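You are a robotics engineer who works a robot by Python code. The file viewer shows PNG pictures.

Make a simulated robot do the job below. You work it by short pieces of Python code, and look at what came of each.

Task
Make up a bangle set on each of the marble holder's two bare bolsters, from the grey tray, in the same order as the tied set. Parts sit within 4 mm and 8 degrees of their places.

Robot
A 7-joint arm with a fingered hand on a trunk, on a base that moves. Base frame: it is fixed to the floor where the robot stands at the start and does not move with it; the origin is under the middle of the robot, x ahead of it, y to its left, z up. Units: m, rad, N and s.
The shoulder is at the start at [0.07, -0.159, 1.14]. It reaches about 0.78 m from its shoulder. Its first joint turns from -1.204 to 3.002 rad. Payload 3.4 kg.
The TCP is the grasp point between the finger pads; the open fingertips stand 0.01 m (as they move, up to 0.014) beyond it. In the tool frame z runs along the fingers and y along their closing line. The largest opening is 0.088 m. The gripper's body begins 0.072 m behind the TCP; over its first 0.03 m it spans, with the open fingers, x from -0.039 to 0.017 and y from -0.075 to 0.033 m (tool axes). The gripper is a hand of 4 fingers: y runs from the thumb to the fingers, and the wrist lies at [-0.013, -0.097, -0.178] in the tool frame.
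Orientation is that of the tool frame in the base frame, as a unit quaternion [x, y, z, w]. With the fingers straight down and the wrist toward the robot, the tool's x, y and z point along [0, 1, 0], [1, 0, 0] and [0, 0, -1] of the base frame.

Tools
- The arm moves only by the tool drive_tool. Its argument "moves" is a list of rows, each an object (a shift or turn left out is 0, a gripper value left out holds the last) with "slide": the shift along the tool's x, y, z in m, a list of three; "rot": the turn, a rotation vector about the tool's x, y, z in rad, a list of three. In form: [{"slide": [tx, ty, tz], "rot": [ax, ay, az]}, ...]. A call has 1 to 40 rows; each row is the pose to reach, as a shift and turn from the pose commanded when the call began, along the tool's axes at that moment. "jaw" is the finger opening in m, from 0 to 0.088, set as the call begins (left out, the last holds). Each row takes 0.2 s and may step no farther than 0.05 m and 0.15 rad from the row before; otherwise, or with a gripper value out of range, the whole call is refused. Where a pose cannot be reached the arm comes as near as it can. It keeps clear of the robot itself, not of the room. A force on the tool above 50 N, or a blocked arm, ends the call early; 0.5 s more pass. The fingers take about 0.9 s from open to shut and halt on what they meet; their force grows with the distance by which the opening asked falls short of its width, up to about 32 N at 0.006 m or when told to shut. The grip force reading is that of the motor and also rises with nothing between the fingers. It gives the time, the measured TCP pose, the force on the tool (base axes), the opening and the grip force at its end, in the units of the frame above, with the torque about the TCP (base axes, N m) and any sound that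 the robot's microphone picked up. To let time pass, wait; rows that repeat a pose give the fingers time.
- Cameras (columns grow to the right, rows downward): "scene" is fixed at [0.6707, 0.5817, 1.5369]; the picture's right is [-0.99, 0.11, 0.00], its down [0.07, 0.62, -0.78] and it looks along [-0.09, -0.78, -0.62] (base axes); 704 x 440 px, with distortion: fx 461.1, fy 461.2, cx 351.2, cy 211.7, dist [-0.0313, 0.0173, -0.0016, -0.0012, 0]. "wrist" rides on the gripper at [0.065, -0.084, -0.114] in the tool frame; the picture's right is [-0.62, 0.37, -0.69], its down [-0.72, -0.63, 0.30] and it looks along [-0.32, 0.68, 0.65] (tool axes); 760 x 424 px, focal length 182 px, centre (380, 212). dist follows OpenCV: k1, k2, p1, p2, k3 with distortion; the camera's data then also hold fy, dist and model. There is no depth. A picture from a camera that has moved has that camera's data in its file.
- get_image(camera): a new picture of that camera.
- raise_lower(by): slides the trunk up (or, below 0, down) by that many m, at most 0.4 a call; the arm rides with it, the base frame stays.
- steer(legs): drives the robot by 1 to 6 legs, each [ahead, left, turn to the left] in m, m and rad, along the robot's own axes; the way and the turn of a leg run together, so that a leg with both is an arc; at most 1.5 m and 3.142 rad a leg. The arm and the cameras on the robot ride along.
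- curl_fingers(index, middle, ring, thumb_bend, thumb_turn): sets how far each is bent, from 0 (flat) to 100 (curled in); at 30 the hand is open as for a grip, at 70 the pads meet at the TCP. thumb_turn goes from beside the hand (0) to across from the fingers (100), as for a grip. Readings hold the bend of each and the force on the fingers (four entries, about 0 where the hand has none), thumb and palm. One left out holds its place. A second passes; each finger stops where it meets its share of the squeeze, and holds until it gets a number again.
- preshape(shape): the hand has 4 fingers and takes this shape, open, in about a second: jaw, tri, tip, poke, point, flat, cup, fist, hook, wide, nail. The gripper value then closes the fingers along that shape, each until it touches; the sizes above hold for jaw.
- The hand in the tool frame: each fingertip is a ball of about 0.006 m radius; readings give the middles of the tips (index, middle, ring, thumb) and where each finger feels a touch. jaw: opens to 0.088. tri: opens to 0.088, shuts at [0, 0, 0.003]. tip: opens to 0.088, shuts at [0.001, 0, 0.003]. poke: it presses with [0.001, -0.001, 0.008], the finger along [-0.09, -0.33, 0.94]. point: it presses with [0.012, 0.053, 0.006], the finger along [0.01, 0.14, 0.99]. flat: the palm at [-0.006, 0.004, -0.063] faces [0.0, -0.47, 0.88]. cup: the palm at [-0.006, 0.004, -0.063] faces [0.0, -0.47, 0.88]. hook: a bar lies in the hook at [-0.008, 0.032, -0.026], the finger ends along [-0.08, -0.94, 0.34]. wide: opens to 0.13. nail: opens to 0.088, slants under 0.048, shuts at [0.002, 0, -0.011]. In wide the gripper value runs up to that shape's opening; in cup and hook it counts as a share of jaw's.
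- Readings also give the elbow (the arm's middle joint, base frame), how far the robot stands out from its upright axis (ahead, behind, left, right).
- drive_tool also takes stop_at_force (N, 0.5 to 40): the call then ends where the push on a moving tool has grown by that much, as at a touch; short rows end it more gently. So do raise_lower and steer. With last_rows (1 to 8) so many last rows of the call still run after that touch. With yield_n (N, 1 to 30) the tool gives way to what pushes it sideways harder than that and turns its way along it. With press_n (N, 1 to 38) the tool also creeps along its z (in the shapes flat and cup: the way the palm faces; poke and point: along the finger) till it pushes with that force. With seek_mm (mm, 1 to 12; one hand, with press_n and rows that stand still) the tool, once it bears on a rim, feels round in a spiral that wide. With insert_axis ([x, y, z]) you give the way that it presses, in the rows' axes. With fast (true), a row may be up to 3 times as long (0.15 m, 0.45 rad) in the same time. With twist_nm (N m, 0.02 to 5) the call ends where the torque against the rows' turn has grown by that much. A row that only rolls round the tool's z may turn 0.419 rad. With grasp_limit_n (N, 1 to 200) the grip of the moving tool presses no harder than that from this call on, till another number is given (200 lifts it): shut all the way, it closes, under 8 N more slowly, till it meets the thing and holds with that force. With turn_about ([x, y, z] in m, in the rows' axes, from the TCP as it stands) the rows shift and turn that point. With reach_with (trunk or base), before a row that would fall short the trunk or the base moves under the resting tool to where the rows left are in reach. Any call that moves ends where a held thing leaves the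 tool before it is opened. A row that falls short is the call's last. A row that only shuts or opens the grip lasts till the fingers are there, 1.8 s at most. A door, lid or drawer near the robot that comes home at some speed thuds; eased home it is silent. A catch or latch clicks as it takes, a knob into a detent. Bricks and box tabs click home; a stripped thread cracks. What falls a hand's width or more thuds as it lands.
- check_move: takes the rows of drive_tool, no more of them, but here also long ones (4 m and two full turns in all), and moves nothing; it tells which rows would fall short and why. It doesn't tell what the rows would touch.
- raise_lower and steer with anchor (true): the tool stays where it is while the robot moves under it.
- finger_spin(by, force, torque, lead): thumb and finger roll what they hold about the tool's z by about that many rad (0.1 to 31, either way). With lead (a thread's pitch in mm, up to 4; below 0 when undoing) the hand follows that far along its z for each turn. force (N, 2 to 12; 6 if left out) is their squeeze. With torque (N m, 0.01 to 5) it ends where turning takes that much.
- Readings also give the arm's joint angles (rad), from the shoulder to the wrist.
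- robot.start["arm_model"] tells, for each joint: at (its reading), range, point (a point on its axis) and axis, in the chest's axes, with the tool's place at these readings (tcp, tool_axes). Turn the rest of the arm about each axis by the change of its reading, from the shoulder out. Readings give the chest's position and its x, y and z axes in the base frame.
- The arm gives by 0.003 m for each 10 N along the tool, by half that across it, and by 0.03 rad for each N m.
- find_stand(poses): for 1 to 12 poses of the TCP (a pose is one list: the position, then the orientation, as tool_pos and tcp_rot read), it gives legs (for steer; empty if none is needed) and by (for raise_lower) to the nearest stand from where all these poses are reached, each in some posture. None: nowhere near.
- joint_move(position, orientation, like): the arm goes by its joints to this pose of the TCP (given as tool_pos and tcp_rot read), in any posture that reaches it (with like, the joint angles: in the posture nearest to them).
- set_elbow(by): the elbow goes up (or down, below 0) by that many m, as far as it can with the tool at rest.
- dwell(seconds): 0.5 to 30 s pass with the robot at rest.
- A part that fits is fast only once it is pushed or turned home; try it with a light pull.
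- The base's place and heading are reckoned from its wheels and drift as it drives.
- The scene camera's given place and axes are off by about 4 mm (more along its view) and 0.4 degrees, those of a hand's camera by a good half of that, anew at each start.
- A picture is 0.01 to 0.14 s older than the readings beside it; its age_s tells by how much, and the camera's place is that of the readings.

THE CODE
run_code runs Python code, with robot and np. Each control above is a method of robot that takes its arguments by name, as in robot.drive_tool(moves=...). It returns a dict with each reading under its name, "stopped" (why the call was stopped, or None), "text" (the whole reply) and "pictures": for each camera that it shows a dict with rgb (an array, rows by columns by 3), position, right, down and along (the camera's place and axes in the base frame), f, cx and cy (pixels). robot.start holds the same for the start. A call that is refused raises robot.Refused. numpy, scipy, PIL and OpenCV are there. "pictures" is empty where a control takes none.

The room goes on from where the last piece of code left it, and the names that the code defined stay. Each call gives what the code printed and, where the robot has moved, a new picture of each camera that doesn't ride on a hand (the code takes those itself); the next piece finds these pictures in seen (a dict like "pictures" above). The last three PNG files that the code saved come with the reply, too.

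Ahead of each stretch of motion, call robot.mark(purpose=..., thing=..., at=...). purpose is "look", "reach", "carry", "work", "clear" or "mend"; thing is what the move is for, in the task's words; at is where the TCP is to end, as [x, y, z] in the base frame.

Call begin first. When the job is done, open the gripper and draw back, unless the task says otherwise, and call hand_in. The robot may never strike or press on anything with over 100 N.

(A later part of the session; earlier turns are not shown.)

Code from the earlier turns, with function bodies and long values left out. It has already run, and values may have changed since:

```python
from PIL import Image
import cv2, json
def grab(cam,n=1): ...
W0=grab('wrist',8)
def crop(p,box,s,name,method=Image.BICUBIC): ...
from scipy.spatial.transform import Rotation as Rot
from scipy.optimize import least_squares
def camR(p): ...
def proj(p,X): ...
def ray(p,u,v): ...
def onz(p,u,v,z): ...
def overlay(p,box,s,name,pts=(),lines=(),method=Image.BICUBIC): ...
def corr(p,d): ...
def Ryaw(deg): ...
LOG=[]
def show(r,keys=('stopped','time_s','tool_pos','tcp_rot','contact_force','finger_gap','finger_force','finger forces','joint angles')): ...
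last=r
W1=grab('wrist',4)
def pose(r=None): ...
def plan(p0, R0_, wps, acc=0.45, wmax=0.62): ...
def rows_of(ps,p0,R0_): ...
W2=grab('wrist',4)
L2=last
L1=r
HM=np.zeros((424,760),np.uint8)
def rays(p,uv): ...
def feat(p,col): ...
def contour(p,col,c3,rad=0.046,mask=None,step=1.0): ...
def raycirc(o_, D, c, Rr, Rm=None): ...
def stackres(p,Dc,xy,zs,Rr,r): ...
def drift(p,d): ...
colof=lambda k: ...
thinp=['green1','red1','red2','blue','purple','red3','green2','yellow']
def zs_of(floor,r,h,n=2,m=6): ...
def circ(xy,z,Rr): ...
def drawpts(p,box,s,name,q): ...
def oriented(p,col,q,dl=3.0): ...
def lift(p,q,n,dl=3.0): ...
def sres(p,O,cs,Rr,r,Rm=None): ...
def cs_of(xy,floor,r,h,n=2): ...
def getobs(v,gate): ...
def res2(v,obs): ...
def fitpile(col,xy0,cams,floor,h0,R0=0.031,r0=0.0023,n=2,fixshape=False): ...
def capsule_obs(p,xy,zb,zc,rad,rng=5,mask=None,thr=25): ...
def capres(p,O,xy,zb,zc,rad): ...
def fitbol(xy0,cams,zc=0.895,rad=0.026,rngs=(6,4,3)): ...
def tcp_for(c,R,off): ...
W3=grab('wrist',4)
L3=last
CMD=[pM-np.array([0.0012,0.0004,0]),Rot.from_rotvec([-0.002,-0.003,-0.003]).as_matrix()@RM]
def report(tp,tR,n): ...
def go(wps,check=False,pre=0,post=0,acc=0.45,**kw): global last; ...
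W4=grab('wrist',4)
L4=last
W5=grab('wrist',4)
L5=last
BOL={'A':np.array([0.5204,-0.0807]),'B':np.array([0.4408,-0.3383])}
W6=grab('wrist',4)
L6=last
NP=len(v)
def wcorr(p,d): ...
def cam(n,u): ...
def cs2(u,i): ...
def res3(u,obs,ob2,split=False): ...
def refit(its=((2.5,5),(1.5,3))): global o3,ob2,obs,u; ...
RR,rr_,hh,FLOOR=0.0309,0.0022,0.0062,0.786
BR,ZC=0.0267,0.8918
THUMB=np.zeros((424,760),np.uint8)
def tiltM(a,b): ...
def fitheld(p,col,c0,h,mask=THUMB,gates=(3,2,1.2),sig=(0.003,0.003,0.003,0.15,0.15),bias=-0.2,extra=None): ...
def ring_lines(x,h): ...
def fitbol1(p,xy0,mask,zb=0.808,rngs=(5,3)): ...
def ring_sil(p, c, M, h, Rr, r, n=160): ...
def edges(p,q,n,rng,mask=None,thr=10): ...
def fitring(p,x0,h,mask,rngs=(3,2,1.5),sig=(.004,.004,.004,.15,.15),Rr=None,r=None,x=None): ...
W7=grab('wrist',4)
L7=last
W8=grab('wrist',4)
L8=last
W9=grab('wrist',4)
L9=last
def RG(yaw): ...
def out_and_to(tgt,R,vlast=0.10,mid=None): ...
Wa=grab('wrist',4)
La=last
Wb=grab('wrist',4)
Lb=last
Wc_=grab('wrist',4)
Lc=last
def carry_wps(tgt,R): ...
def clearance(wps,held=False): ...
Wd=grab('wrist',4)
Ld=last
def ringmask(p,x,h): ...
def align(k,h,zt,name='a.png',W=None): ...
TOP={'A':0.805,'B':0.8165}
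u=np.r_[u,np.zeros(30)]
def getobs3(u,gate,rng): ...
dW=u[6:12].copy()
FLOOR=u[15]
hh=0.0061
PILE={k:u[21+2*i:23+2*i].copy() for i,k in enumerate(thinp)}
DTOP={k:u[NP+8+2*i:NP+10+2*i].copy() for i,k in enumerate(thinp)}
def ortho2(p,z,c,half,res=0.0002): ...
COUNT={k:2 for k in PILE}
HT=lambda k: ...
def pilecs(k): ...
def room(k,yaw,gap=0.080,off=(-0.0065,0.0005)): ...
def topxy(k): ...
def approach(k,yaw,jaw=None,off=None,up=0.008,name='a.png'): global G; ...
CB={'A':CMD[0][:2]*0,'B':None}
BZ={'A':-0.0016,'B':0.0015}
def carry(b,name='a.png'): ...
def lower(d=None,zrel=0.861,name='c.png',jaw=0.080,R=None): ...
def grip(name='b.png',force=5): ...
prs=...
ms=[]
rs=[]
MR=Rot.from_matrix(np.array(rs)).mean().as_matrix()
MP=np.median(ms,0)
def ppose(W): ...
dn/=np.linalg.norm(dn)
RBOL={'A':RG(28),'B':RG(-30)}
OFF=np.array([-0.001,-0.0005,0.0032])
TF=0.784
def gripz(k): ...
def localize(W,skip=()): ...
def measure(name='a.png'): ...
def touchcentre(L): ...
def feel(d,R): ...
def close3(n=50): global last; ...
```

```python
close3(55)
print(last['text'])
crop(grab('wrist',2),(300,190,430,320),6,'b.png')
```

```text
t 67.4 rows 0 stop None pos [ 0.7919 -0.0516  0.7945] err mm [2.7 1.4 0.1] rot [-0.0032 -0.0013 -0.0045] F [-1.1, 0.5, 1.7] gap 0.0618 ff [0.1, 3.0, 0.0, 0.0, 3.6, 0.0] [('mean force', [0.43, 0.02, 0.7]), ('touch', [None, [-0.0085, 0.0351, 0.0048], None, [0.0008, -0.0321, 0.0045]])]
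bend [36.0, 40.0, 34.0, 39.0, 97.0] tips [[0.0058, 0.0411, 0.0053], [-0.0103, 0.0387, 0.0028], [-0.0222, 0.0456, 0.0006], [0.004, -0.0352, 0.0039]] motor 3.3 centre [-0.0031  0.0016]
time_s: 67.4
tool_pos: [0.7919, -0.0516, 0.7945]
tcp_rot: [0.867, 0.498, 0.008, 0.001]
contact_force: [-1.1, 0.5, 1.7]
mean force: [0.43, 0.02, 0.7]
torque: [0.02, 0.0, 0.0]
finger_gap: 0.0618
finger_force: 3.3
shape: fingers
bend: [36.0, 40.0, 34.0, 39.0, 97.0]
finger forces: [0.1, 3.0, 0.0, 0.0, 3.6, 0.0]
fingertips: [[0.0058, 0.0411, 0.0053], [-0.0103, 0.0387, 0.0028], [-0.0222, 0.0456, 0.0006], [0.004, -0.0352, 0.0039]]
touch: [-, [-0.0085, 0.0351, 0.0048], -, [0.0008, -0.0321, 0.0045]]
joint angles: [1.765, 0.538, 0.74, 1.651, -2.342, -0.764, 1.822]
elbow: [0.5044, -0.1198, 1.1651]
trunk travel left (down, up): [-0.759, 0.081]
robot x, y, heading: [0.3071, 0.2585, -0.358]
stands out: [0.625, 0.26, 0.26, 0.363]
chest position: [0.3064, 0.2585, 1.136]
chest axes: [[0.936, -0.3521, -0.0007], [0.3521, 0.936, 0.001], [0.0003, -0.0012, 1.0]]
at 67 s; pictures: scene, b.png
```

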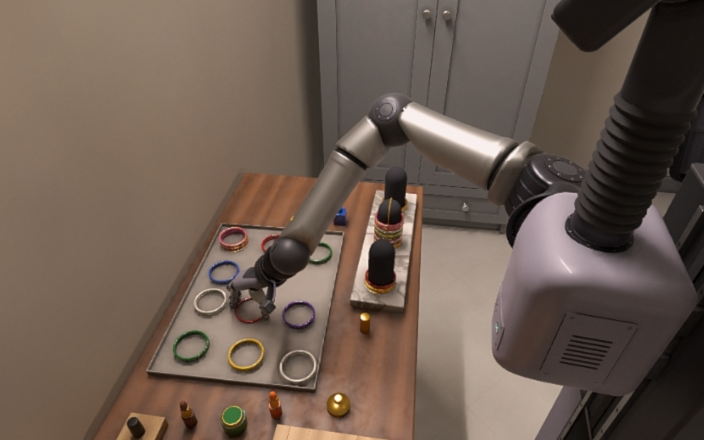

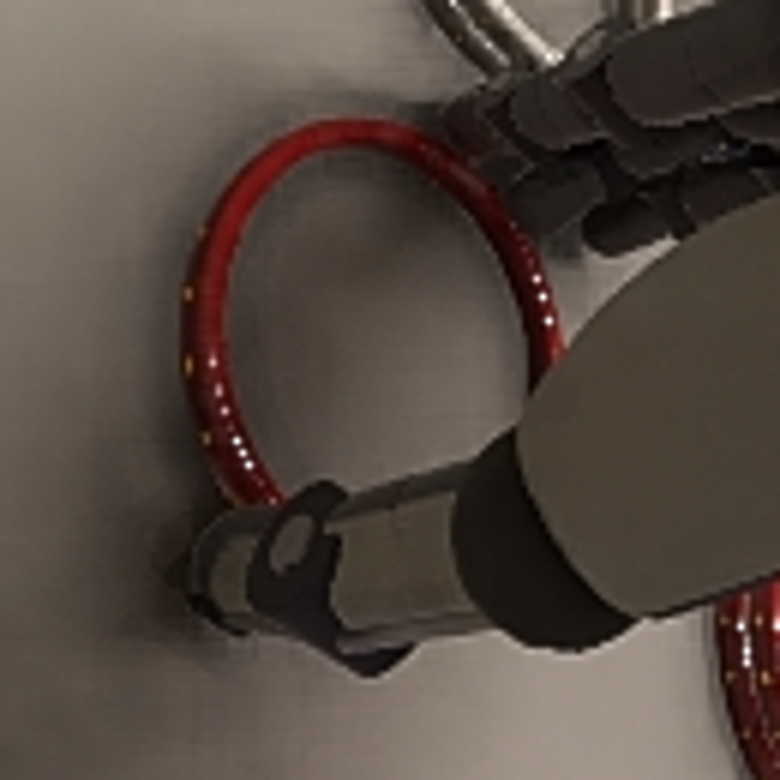

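```python
robot.mark(purpose='carry',thing='red bangle to the right bolster',at=[0.441,-0.33,0.86])
go([(CMD[0]+[0,0,0.004],CMD[1],0.015,0.001),(CMD[0]+[0,0,0.02],CMD[1],0.04,0)],acc=0.2)
print(last['fingertips'],last['bend'])
crop(grab('wrist',2),(300,190,430,320),6,'b.png')
```

```text
t 68.7 rows 4 stop None pos [ 0.7909 -0.0514  0.8139] err mm [ 1.7  1.6 -0.5] rot [-0.0032 -0.0013 -0.0045] F [-1.0, 0.3, 0.0] gap 0.0615 ff [0.1, 2.3, 0.0, 0.0, 2.9, 0.0] [('touch', [None, [-0.0094, 0.0351, 0.0065], None, [0.0011, -0.0308, 0.0029]])]
[[0.0044, 0.041, 0.0041], [-0.0099, 0.0382, 0.004], [-0.0222, 0.0456, 0.0006], [0.0035, -0.0351, 0.0031]] [36.0, 40.0, 34.0, 42.0, 97.0]
at 69 s; pictures: scene, b.png
```

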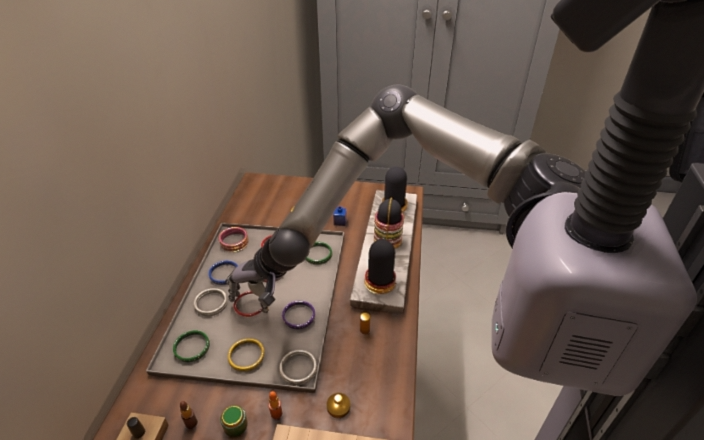

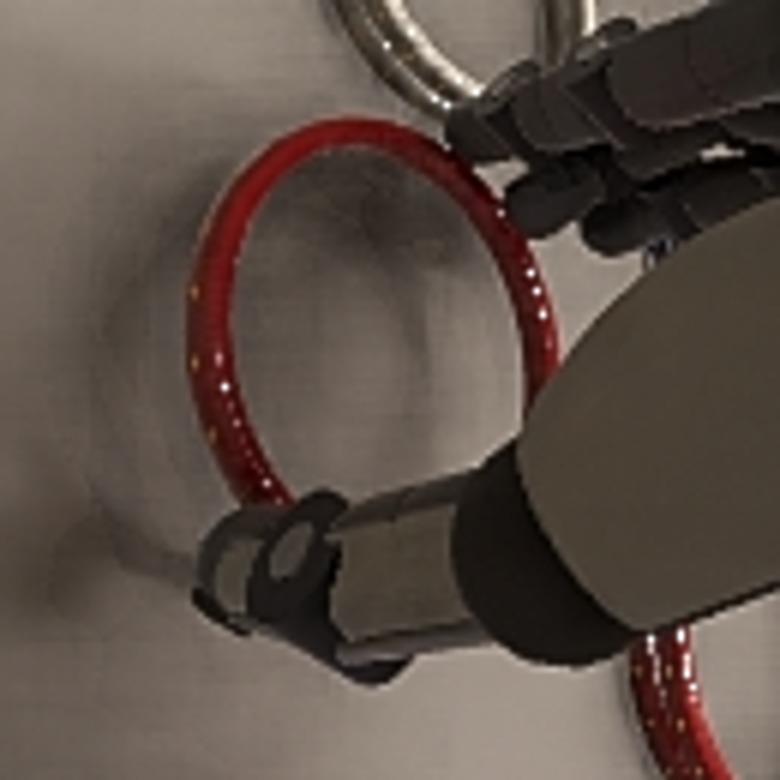

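```python
def align(k,h,zt,name='a.png',W=None):
    W=W or grab('wrist',3); p=corr(W,dW); P,Rm=ppose(W); wide=h>0.008
    tc=touchcentre(last); c0=P+Rm@[tc[0]+.0005,tc[1]-0.001,zt]
    x,Q,med,fr=fitring(p,np.r_[c0,0,0],h,THUMB,rngs=(4,2.5,1.5),sig=(.003,.001,.001,.1,.1),Rr=.0312 if wide else None,r=.0025 if wide else None)
    xb,nb,Qb=fitbol1(p,BOL[k],HM|ringmask(p,x,h),zb=min(TOP[k]+0.03,0.885))
    ct=(P+Rm@[tc[0]+.0005,tc[1]-0.001,zt])[:2]
    print('ring tool',Rm.T@(x[:3]-P),'tilt',x[3:].round(2),'touch c',tc,'fit',round(med,2),round(fr,2),'| bolster',xb,nb,'| bolster-ring(img) mm',((xb[:2]-x[:2])*1000).round(1),'(touch)',((xb[:2]-ct)*1000).round(1),'pic-cmd',((P-CMD[0])*1000).round(1))
    overlay(p,(280,180,440,330),6,name,lines=ring_lines(x,h)+[circ(xb[:2],xb[2],BR)],pts=[np.array([p['position']+ray(p,*q) for q in np.vstack([Q[::3],Qb])])])
    G['dal']=xb[:2]-(x[:2]+ct)/2; G['zb']=((P[2]+pose()[0][2])/2)-CMD[0][2]
    return x,xb
def carry(b,name='a.png',lifted=False):
    k=G['k']; tc=touchcentre(last); R=RBOL[b]; G['b']=b
    tgt=tcp_for([*CB[b],0.0],R,[tc[0],tc[1],0.003]); tgt[2]=0.921-BZ[b]
    WP=carry_wps(tgt,R)[1 if lifted else 0:]; print('clear',clearance(WP,True))
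    robot.mark(purpose='carry',thing=colof(k)+' bangle to the '+{'A':'left','B':'right'}[b]+' bolster',at=[float(tgt[0]),float(tgt[1]),0.86])
    go(WP); COUNT[k]-=1
    G['Wh']=grab('wrist',3); G['x'],G['xb']=align(b,G['h'],G['zt'],name,W=G['Wh'])
G['zt']=0.7946-(FLOOR+hh/2)
carry('B',lifted=True)
crop(grab('scene',3),(350,110,450,230),8,'b.png')
```

```text
clear {'A': 85, 'B': 2, 'M': 30}
STOPPED time_s: 70.0
tool_pos: [0.7841, -0.0566, 0.8662]
tcp_rot: [0.867, 0.498, 0.006, 0.0]
contact_force: [1.1, 0.0, -0.5]
torque: [-0.02, -0.01, 0.02]
finger_gap: 0.0565
finger_force: 0.1
shape: fingers
bend: [36.0, 44.0, 34.0, 44.0, 98.0]
finger forces: [0.0, 0.0, 0.0, 0.0, 0.0, 0.1]
fingertips: [[0.0058, 0.0404, 0.005], [-0.0099, 0.0342, 0.0026], [-0.0222, 0.0456, 0.0006], [0.0018, -0.0313, 0.0031]]
joint angles: [1.99, 0.609, 0.709, 1.798, -2.175, -0.798, 1.703]
elbow: [0.4745, -0.1303, 1.2144]
joints allow a turn about the tool's z of: [2.269, -0.524]
trunk travel left (down, up): [-0.759, 0.081]
robot x, y, heading: [0.3071, 0.2585, -0.358]
stands out: [0.618, 0.26, 0.26, 0.38]
chest position: [0.3075, 0.2593, 1.136]
chest axes: [[0.936, -0.3521, -0.0026], [0.3521, 0.936, 0.0001], [0.0024, -0.001, 1.0]]
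stopped in row 5: the held thing left the tool; the commanded pose is now the measured one
t 70.0 rows 15 stop stopped in row 5: the held thing left the tool; the commanded pose is now the measured one pos [ 0.7841 -0.0566  0.8662] err mm [348.8 278.4 -53.3] rot [-0.0035  0.0032 -0.0044] F [1.1, 0.0, -0.5] gap 0.0565 ff [0.0, 0.0, 0.0, 0.0, 0.0, 0.1] [('stopped in row 5', 'the held thing left the tool; the commanded pose is now the measured one')]
Traceback (most recent call last):
  File "code51", line 20, in <module>
    carry('B',lifted=True)
    ~~~~~^^^^^^^^^^^^^^^^^
  File "code51", line 18, in carry
    G['Wh']=grab('wrist',3); G['x'],G['xb']=align(b,G['h'],G['zt'],name,W=G['Wh'])
                                            ~~~~~^^^^^^^^^^^^^^^^^^^^^^^^^^^^^^^^^
  File "code51", line 4, in align
    tc=touchcentre(last); c0=P+Rm@[tc[0]+.0005,tc[1]-0.001,zt]
                                   ~~^^^
TypeError: 'NoneType' object is not subscriptable
at 70 s; pictures: scene
```

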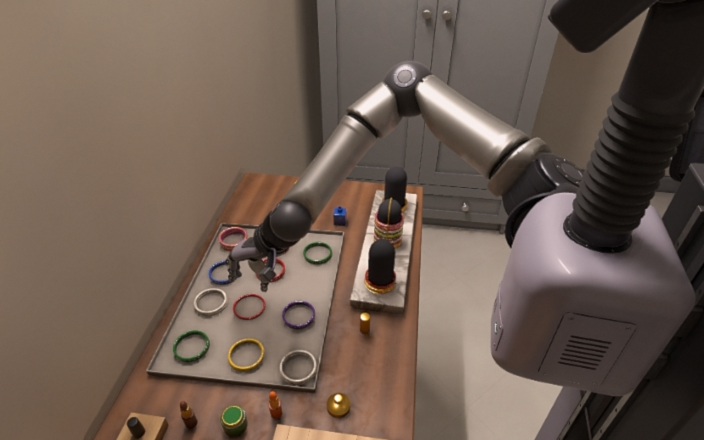

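```python
COUNT['red3']=1
CMD[:]=list(pose())
W=grab('wrist',3); x,p,ob=localize(W,skip=('red3',)); print(x,ob)
Sn=grab('scene',4); Sx=dict(cam('S0',u)); Sx['rgb']=Sn['rgb']
g0=onz(Sx,249.5,306.5,FLOOR+0.003); print(g0)
xr,Q,med,fr=fitring(p,[*g0[:2],FLOOR+hh/2,0,0],hh,HM,rngs=(4,2.5,1.5),sig=(.004,.004,.0001,.002,.002)); print(xr,med,fr)
PILE['red3']=xr[:2].copy()
overlay(p,(240,170,440,330),6,'a.png',lines=ring_lines(xr,hh))
# unwrap the tied set from W2 and W3 to read the pitch
outs=[]
for n in ('W2','W3'):
    pc_=cam(n,u); c=np.array([0.4795,-0.2093]); a0=np.arctan2(*(pc_['position'][:2]-c)[::-1])
    zz=np.arange(0.885,0.795,-0.0001); aa=a0+np.linspace(-1.2,0.3,500)
    A,Z=np.meshgrid(aa,zz); X=np.c_[c[0]+.0333*np.cos(A.ravel()),c[1]+.0333*np.sin(A.ravel()),Z.ravel()]; uv=proj(pc_,X).astype(np.float32)
    im=cv2.remap(pc_['rgb'],uv[:,0].reshape(A.shape),uv[:,1].reshape(A.shape),cv2.INTER_CUBIC)
    for z in range(0,900,100): cv2.line(im,(0,z),(20,z),(0,255,255),1)
    outs.append(im)
Image.fromarray(np.hstack(outs)).save('b.png')
```

```text
[-0.0019 -0.0012  0.0006 -0.0034  0.0001  0.0016] {'green1': 149, 'red1': 69, 'red2': 30, 'blue': 27, 'purple': 292, 'green2': 212, 'yellow': 394}
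[ 0.7952 -0.0609  0.7888]
[ 0.7966 -0.0617  0.7887  0.0019  0.0009] 0.14722399189605495 0.9742765273311897
at 70 s; pictures: a.png, b.png
```

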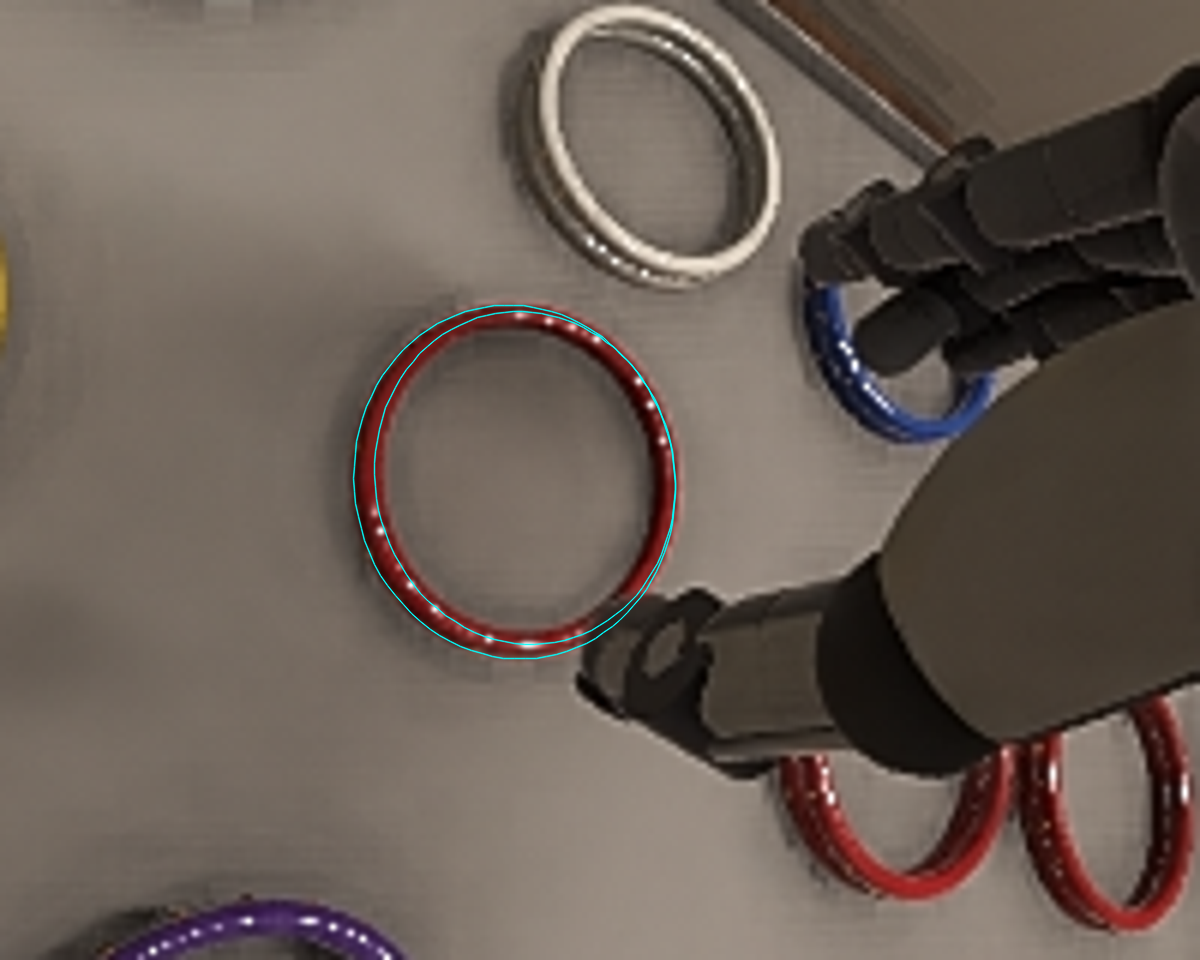

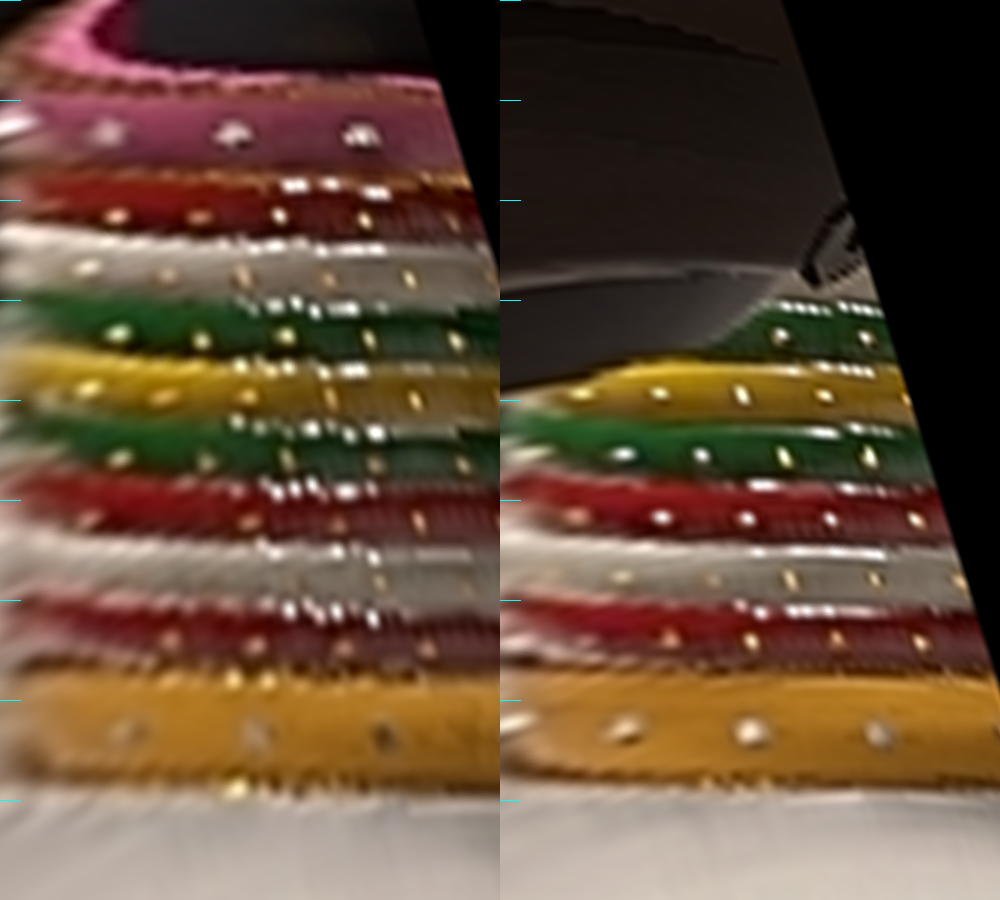

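```python
def tiltR(a,b):
    dn=np.array([a,b,1.]); dn/=np.linalg.norm(dn); return Rot.align_vectors([[0,0,1.]],[dn])[0].as_matrix()
RT_LOW=tiltR(0.10,-0.02); RT_TOP=tiltR(-0.09,-0.018)
OFF_LOW=np.array([0.0035,0.0005,0.0036])
for y in (-75,-60,-50,-40): print(y,room('red3',y,0.079,OFF_LOW[:2]))
R=Ryaw(-55)@RT_LOW; G=dict(k='red3',R=R,off=OFF_LOW,h=hh)
def gripz(k):
    n=COUNT[k]; h=HT(k)
    if h>.008: return max(TF+(n-.5)*h,TF+0.0078)
    return TF+(0.0097 if n==2 else 0.0060)
T=tcp_for([*PILE['red3'],gripz('red3')],R,OFF_LOW); print(T)
robot.mark(purpose='mend',thing='red bangle that slipped back onto the tray',at=[float(a) for a in T])
b=x[:3]+ppose(W)[0]-CMD[0]
go([(T+[0,0,0.035]-b,R,0.08,0.012),(T+[0,0,0.007]-b,R,0.06,0)],jaw=0.080)
measure(); print(last['fingertips'],last['bend'])
```

```text
-75 [30 26 15 35]
-60 [18 32 22 35]
-50 [11 24 29 28]
-40 [ 5 16 29 23]
[ 0.7937 -0.0631  0.7939]
t 72.0 rows 7 stop None pos [ 0.7934 -0.0615  0.8007] err mm [-1.1  0.8 -0.8] rot [ 0.0042 -0.004  -0.0028] F [0.6, -0.5, -0.1] gap 0.0801 ff [0.1, 0.1, 0.0, 0.1, 0.0, 0.1] []
true [ 0.7934 -0.0625  0.801 ] true-cmd [-1.1 -0.1 -0.5] true-reading [ 0.  -1.   0.3] {'green1': 107, 'blue': 68, 'purple': 186, 'green2': 461} | ring-map mm [ 0.1 -0.1] 0.24 0.9 | move mm [ 0.4 -0.7 -7.1]
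[[0.005, 0.042, 0.0047], [-0.0097, 0.0461, 0.0026], [-0.023, 0.0468, 0.0004], [-0.0003, -0.0468, 0.002]] [35.0, 34.0, 33.0, 35.0, 98.0]
at 72 s; pictures: scene, a.png
```

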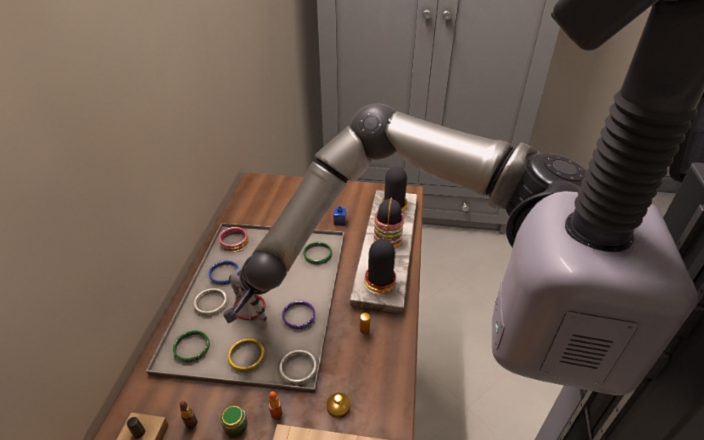

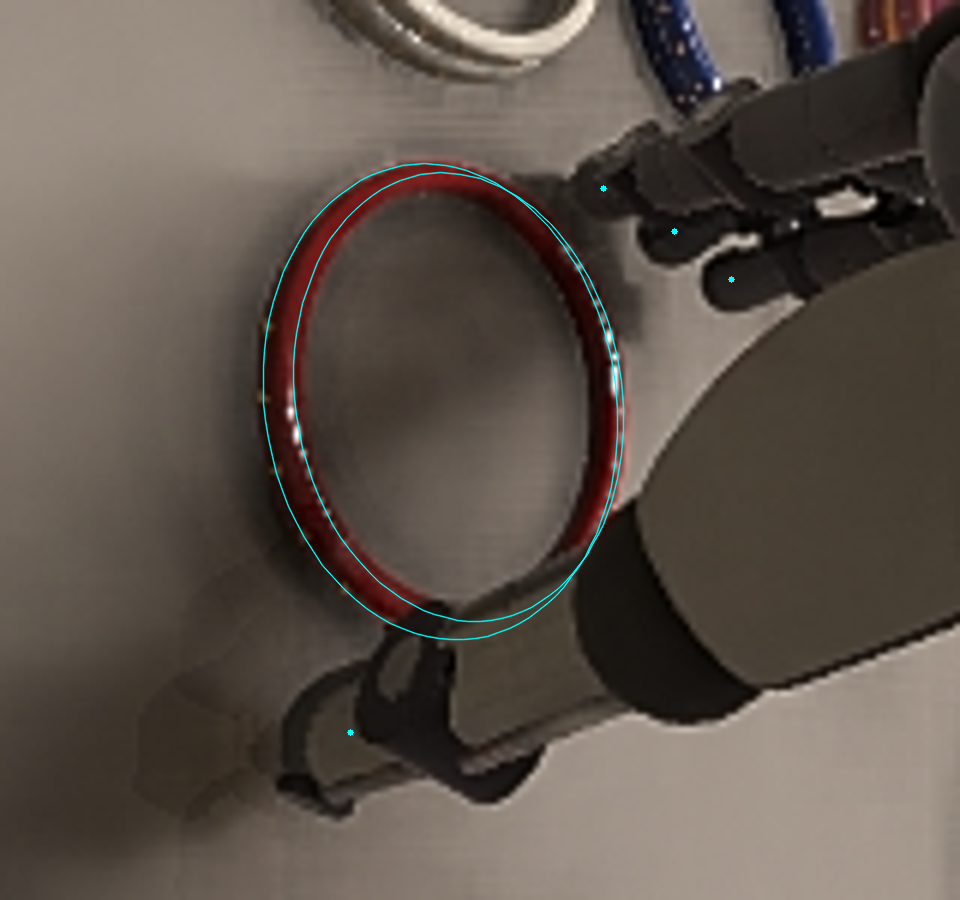

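```python
go([(CMD[0]+G['d']+[0,0,-0.0008],CMD[1],0.02,0)],post=1)
print(last['fingertips'],last['torque'])
W=grab('wrist',3); x,p,ob=localize(W,skip=('red3',)); print('true',ppose(W)[0]+x[:3],x[3:], 'cmd',CMD[0])
Rt=Rot.from_rotvec(x[3:]).as_matrix()@ppose(W)[1]; print('down in tool',Rt.T@[0,0,-1])
crop(W,(300,190,430,320),6,'b.png')
```

```text
t 72.9 rows 4 stop None pos [ 0.7934 -0.0638  0.7919] err mm [-1.5 -0.8 -1.7] rot [ 0.0042 -0.004  -0.0028] F [0.5, -0.4, 0.8] gap 0.0801 ff [0.5, 0.0, 0.0, 0.1, 0.4, 0.0] [('touch', [[0.0055, 0.042, 0.0104], None, None, [0.0011, -0.0476, 0.008]])]
[[0.005, 0.042, 0.0047], [-0.0097, 0.0461, 0.0026], [-0.023, 0.0468, 0.0004], [-0.0003, -0.0468, 0.002]] [0.0, 0.01, -0.02]
true [ 0.7939 -0.0636  0.7938] [0.0008 0.0006 0.0004] cmd [ 0.7949 -0.063   0.7936]
down in tool [ 0.0937 -0.0169  0.9955]
at 73 s; pictures: scene, b.png
```

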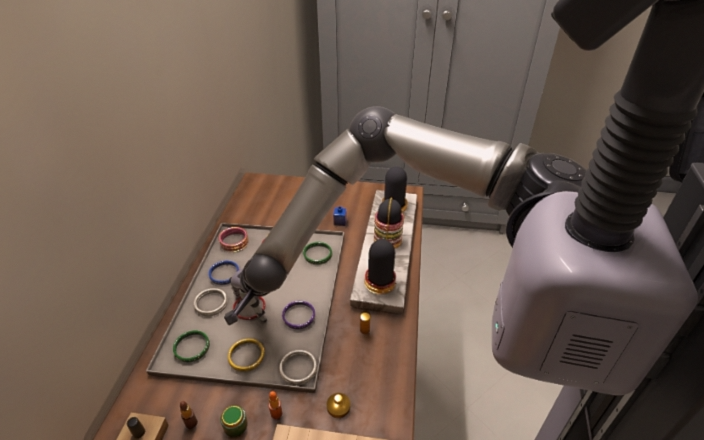

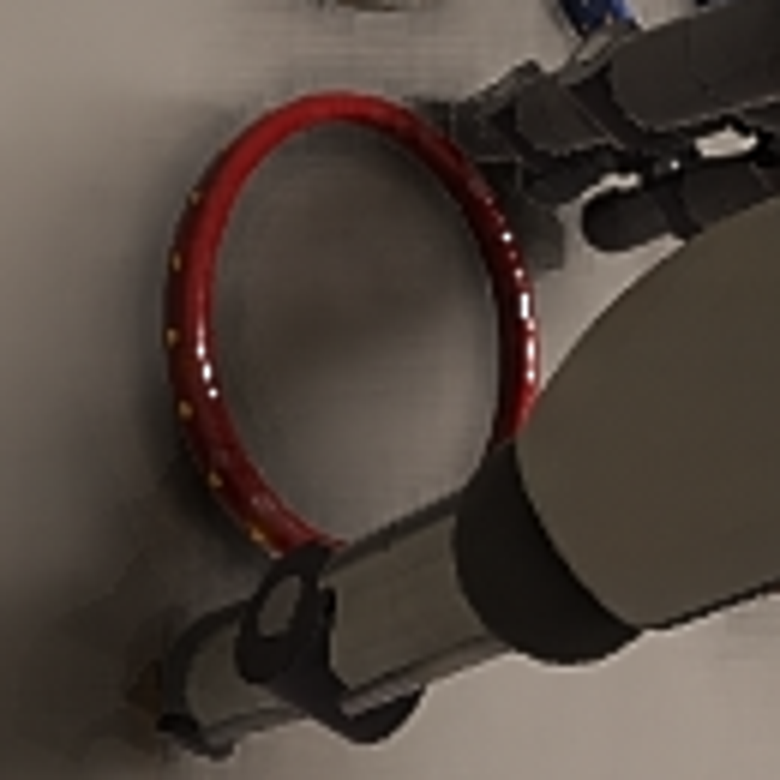

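```python
def curl(**kw):
    global last
    last=robot.curl_fingers(**kw); LOG.append({k:v for k,v in last.items() if k!='pictures'}); report(*CMD,0)
    print('bend',last['bend'],'tips',last['fingertips'],'motor',last['finger_force'])
curl(index=38,thumb_bend=55)
Wg=grab('wrist',3); crop(Wg,(300,190,430,320),6,'b.png')
```

```text
t 74.3 rows 0 stop None pos [ 0.7945 -0.0628  0.7935] err mm [-0.4  0.2 -0.1] rot [ 0.0076 -0.0007  0.0014] F [-1.2, 0.5, 2.6] gap 0.0733 ff [0.0, 0.1, 0.1, 0.1, 2.7, 0.0] [('mean force', [-0.69, 0.72, 2.28]), ('touch', [None, None, None, [0.0025, -0.0453, 0.0088]])]
bend [32.0, 34.0, 33.0, 35.0, 98.0] tips [[0.0045, 0.046, 0.0027], [-0.0097, 0.0461, 0.0026], [-0.023, 0.0468, 0.0004], [0.001, -0.0422, 0.0029]] motor 1.5
at 74 s; pictures: scene, b.png
```

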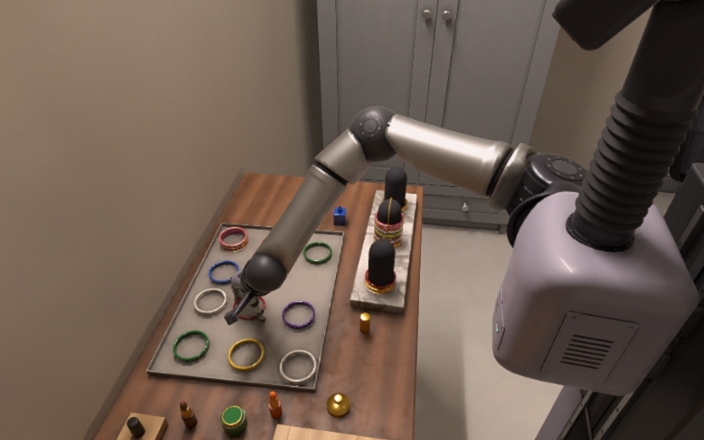

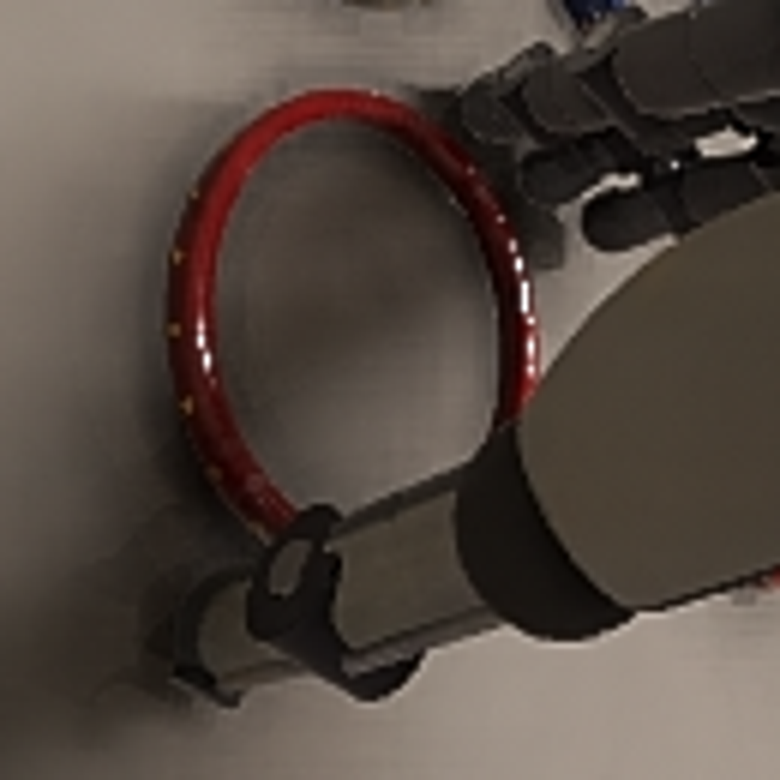

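```python
go([(CMD[0]+[0,0,0.002],CMD[1],0.02,0)])
curl(index=55,thumb_bend=55)
Wg=grab('wrist',3); crop(Wg,(300,190,430,320),6,'b.png')
```

```text
t 75.2 rows 1 stop None pos [ 0.7932 -0.0638  0.7951] err mm [-1.7 -0.8 -0.5] rot [ 0.0042 -0.004  -0.0028] F [0.0, 0.5, 0.0] gap 0.0724 ff [0.0, 0.0, 0.1, 0.1, 0.4, 0.0] [('touch', [None, None, None, [0.0023, -0.0386, 0.0098]])]
t 76.4 rows 0 stop None pos [ 0.7931 -0.0637  0.7954] err mm [-1.8 -0.7 -0.2] rot [ 0.0019 -0.0025  0.0016] F [0.0, 0.1, 0.1] gap 0.0614 ff [1.7, 0.1, 0.1, 0.1, 2.2, 0.0] [('mean force', [-0.47, -0.06, 0.46]), ('touch', [[0.0045, 0.0333, 0.0058], None, None, [0.0019, -0.0352, 0.0048]])]
bend [39.0, 34.0, 33.0, 35.0, 97.0] tips [[0.0044, 0.0366, 0.006], [-0.0097, 0.0461, 0.0026], [-0.023, 0.0468, 0.0004], [0.0021, -0.0385, 0.0046]] motor 1.7
at 76 s; pictures: scene, b.png
```

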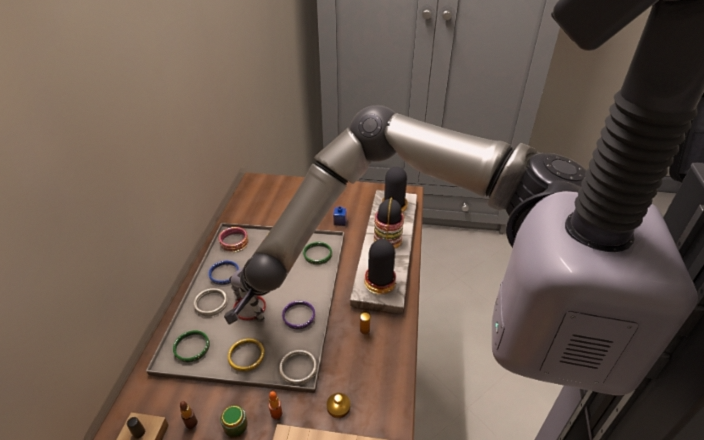

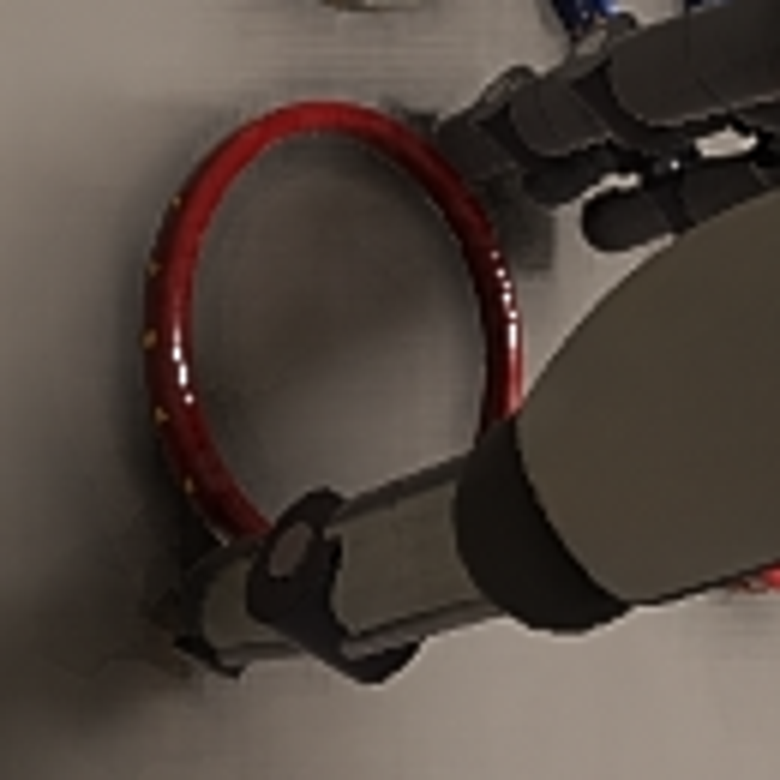

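```python
robot.mark(purpose='carry',thing='red bangle to the right bolster',at=[0.441,-0.33,0.86])
p0=CMD[0].copy()
go([(p0+[0,0,-0.001],CMD[1],0.01,0)])
go([(p0+[0,0,0.003],CMD[1],0.02,0.001),(p0+[0,0,0.012],CMD[1],0.04,0)],acc=0.2)
print(last['fingertips'],last['bend'])
Wh1=grab('wrist',3); crop(Wh1,(300,190,430,320),6,'b.png')
```

```text
t 76.9 rows 1 stop None pos [ 0.7934 -0.0638  0.7951] err mm [-1.5 -0.8  0.5] rot [ 0.0019 -0.0025  0.0016] F [-0.7, -0.7, 0.4] gap 0.0612 ff [2.2, 0.1, 0.1, 0.1, 3.2, 0.0] [('touch', [[0.005, 0.0333, 0.005], None, None, [0.003, -0.0369, 0.0055]])]
t 78.0 rows 3 stop None pos [ 0.795  -0.0642  0.806 ] err mm [ 0.1 -1.2 -1.6] rot [ 0.0044 -0.0038  0.0016] F [-0.7, -0.1, 0.1] gap 0.0612 ff [2.2, 0.0, 0.0, 0.1, 2.3, 0.1] [('touch', [[0.0043, 0.0328, 0.0056], None, None, [0.0028, -0.0338, 0.0046]])]
[[0.0057, 0.0368, 0.0052], [-0.0097, 0.0461, 0.0026], [-0.023, 0.0468, 0.0004], [0.0021, -0.0385, 0.0046]] [40.0, 34.0, 33.0, 37.0, 97.0]
at 78 s; pictures: scene, b.png
```

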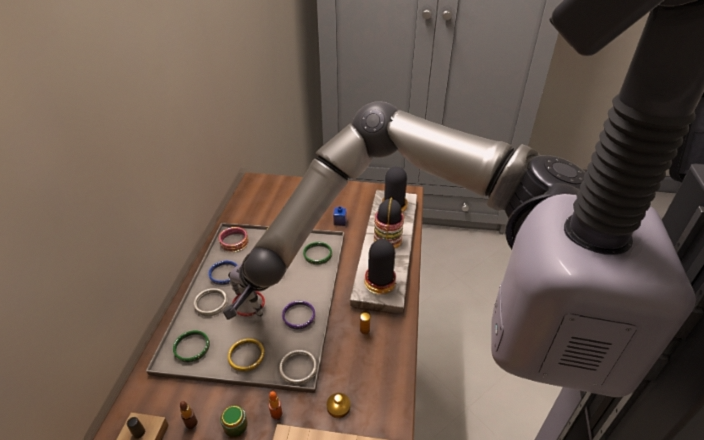

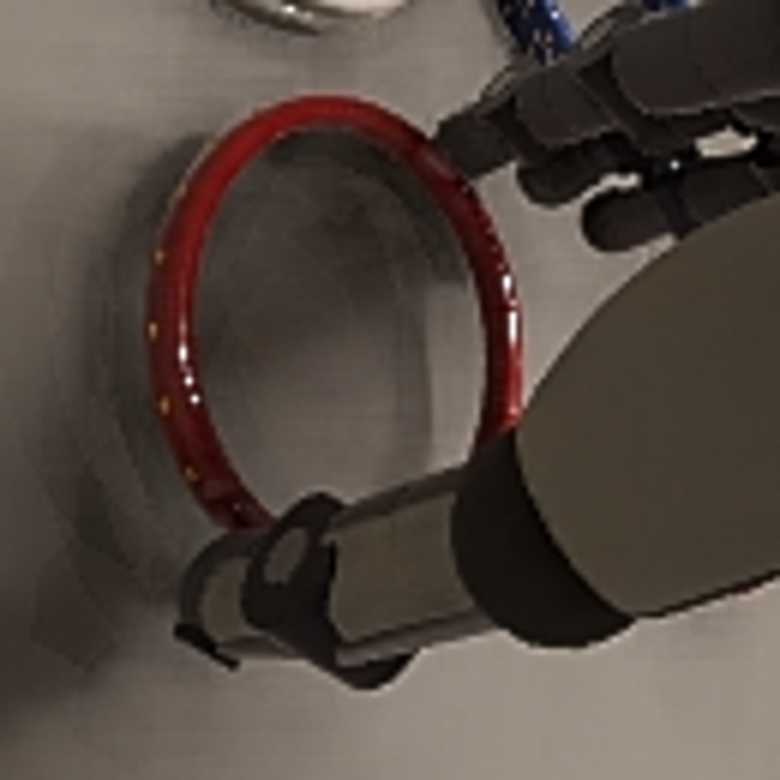

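```python
last=robot.dwell(seconds=2); report(*CMD,0)
Wh2=grab('wrist',3)
def heldfit(W,c,h=hh):
    p=corr(W,dW); P,Rm=ppose(W)
    x,Q,med,fr=fitring(p,np.r_[P+Rm@c,0,0],h,THUMB,rngs=(4,2.5,1.5),sig=(.003,.001,.003,.1,.1)); return Rm.T@(x[:3]-P),x[3:].round(3),round(med,2),round(fr,2)
for W in (Wg,Wh1,Wh2): print(heldfit(W,[0.004,-0.0015,0.006]))
d=np.abs(Wh1['rgb'].astype(int)-Wh2['rgb']).clip(0,60).astype(np.uint8)*4
Image.fromarray(np.hstack([Wh2['rgb'][190:320,300:430],d[190:320,300:430]])).resize((1300,650),Image.BICUBIC).save('b.png')
```

```text
t 80.0 rows 0 stop None pos [ 0.7947 -0.0637  0.806 ] err mm [-0.2 -0.7 -1.6] rot [ 0.0048 -0.0059 -0.0028] F [-0.1, -0.4, 0.4] gap 0.0612 ff [2.3, 0.0, 0.0, 0.0, 2.4, 0.1] [('mean force', [0.11, 0.01, 0.04]), ('touch', [[0.0048, 0.0332, 0.0054], None, None, [0.0031, -0.0342, 0.0039]])]
(array([ 0.0039, -0.0005,  0.0085]), array([-0.015, -0.019]), 0.21, 0.87)
(array([ 0.0044, -0.0006,  0.0073]), array([-0.001, -0.009]), 0.15, 0.88)
(array([ 0.0044, -0.0006,  0.0072]), array([-0.001, -0.008]), 0.15, 0.88)
at 80 s; pictures: scene, b.png
```

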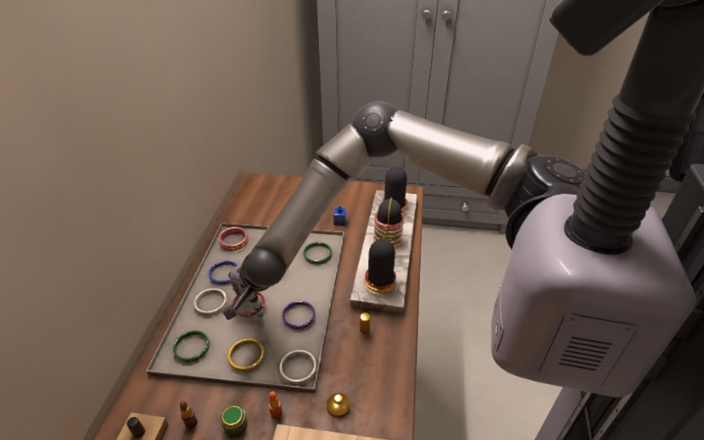

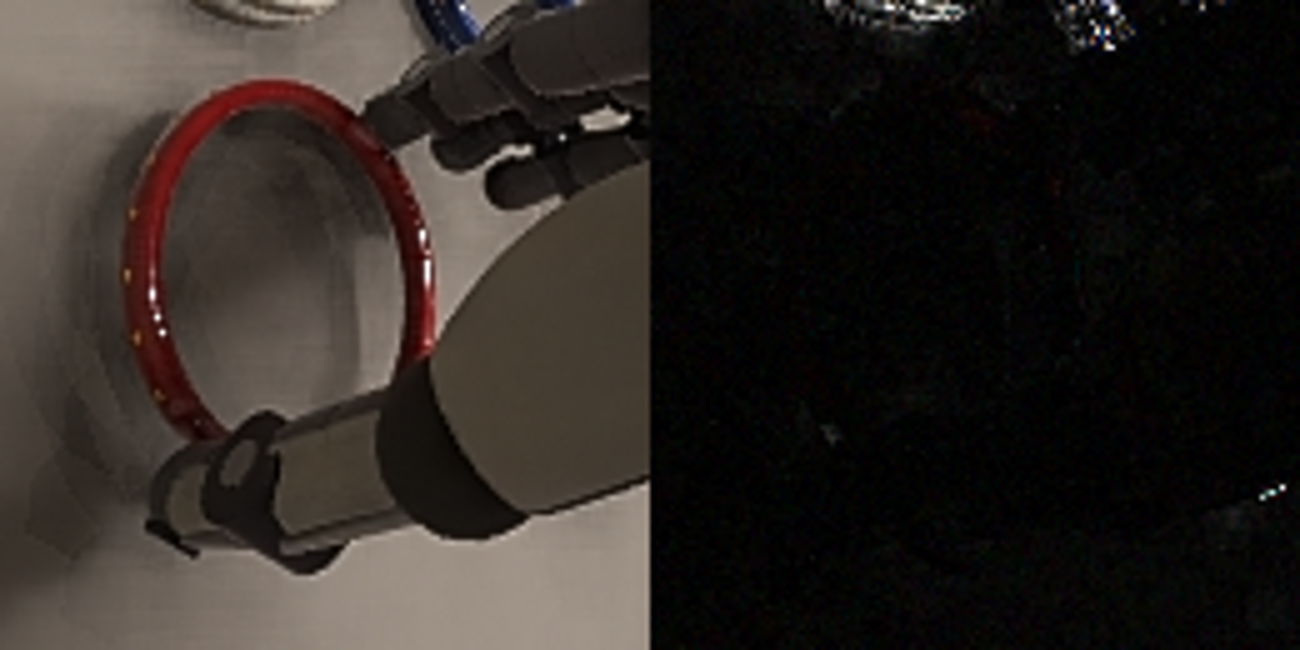

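```python
BOL['A']=u[NP:NP+2].copy(); BOL['B']=u[NP+4:NP+6].copy()
BB={'A':np.array([-0.001,0.0,-0.001]),'B':np.array([-0.001,0.001,0.0015])}
BYAW={'A':28,'B':-32}
def touchcentre(L):
    T=np.array([t for t in (L.get('touch') or []) if t])
    if len(T)<2: return None
    c0=G['off'][:2]
    return least_squares(lambda c:np.r_[(np.linalg.norm(T[:,:2]-c,axis=1)-0.0330)/.0006,(c-c0)/.0025],c0).x
def align(name='a.png'):
    b=G['b']; h=G['h']; W=grab('wrist',3); p=corr(W,dW); P,Rm=ppose(W); wide=h>0.008; tc=touchcentre(last); c=G['c']
    x,Q,med,fr=fitring(p,np.r_[P+Rm@[c[0],tc[1]-0.0005,c[2]],0,0],h,THUMB,rngs=(4,2.5,1.5),sig=(.003,.0008,.002,.1,.1),Rr=.0312 if wide else None,r=.0025 if wide else None)
    xb,nb,Qb=fitbol1(p,BOL[b],HM|ringmask(p,x,h),zb=min(TOP[b]+0.03,0.885))
    bias=np.r_[P[:2]+BOL[b]-xb[:2],(P[2]+pose()[0][2])/2]-CMD[0]; G['zb']=bias[2]; G['dal']=xb[:2]-x[:2]; G['tilt']=np.linalg.norm(x[3:]); G['ch']=Rm.T@(x[:3]-P)
    print('ring tool',G['ch'],'tilt',x[3:].round(2),'touch c',tc,'fit',round(med,2),round(fr,2),'| bolster',xb,nb,'| bolster-ring mm',(G['dal']*1000).round(1),'bias',(bias*1000).round(1))
    BB[b]=(BB[b]+bias)/2
    overlay(p,(280,180,440,330),5,name,lines=ring_lines(x,h)+[circ(xb[:2],xb[2],BR)],pts=[np.array([p['position']+ray(p,*q) for q in np.vstack([Q[::3],Qb])])])
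def carry(b,name='a.png',lifted=False,press=0.0):
    k=G['k']; R=Ryaw(BYAW[b])@G['RT']; G['b']=b
    tgt=tcp_for([*BOL[b],0.918],R,G['c'])-BB[b]
    WP=carry_wps(tgt,R)[1 if lifted else 0:]; print('clear',clearance(WP,True))
    robot.mark(purpose='carry',thing=colof(k)+' bangle to the '+{'A':'left','B':'right'}[b]+' bolster',at=[float(tgt[0]),float(tgt[1]),0.863])
    go(WP)
    if last['stopped'] or max(last['finger forces'])<0.8: print('LOST?'); return False
    COUNT[k]-=1; align(name); return True
G['RT']=RT_LOW; G['c']=np.array([0.0044,-0.0006,0.0072])
carry('B',lifted=True)
```

```text
clear {'A': 89, 'B': 0, 'M': 35}
t 84.3 rows 15 stop None pos [ 0.4359 -0.3431  0.9217] err mm [-1.9 -1.2 -2.4] rot [-0.0029 -0.0079 -0.0021] F [0.3, -0.8, -0.4] gap 0.0608 ff [2.2, 0.0, 0.1, 0.0, 2.0, 0.0] [('touch', [[0.0054, 0.0344, 0.0051], None, None, [0.0042, -0.0325, 0.0027]])]
ring tool [0.0042 0.0001 0.0074] tilt [-0.   -0.03] touch c [0.0039 0.001 ] fit 0.19 0.87 | bolster [ 0.4376 -0.3366  0.8918] 66 | bolster-ring mm [0.5 4. ] bias [-2.  -2.4 -3.1]
at 84 s; pictures: scene, a.png
```

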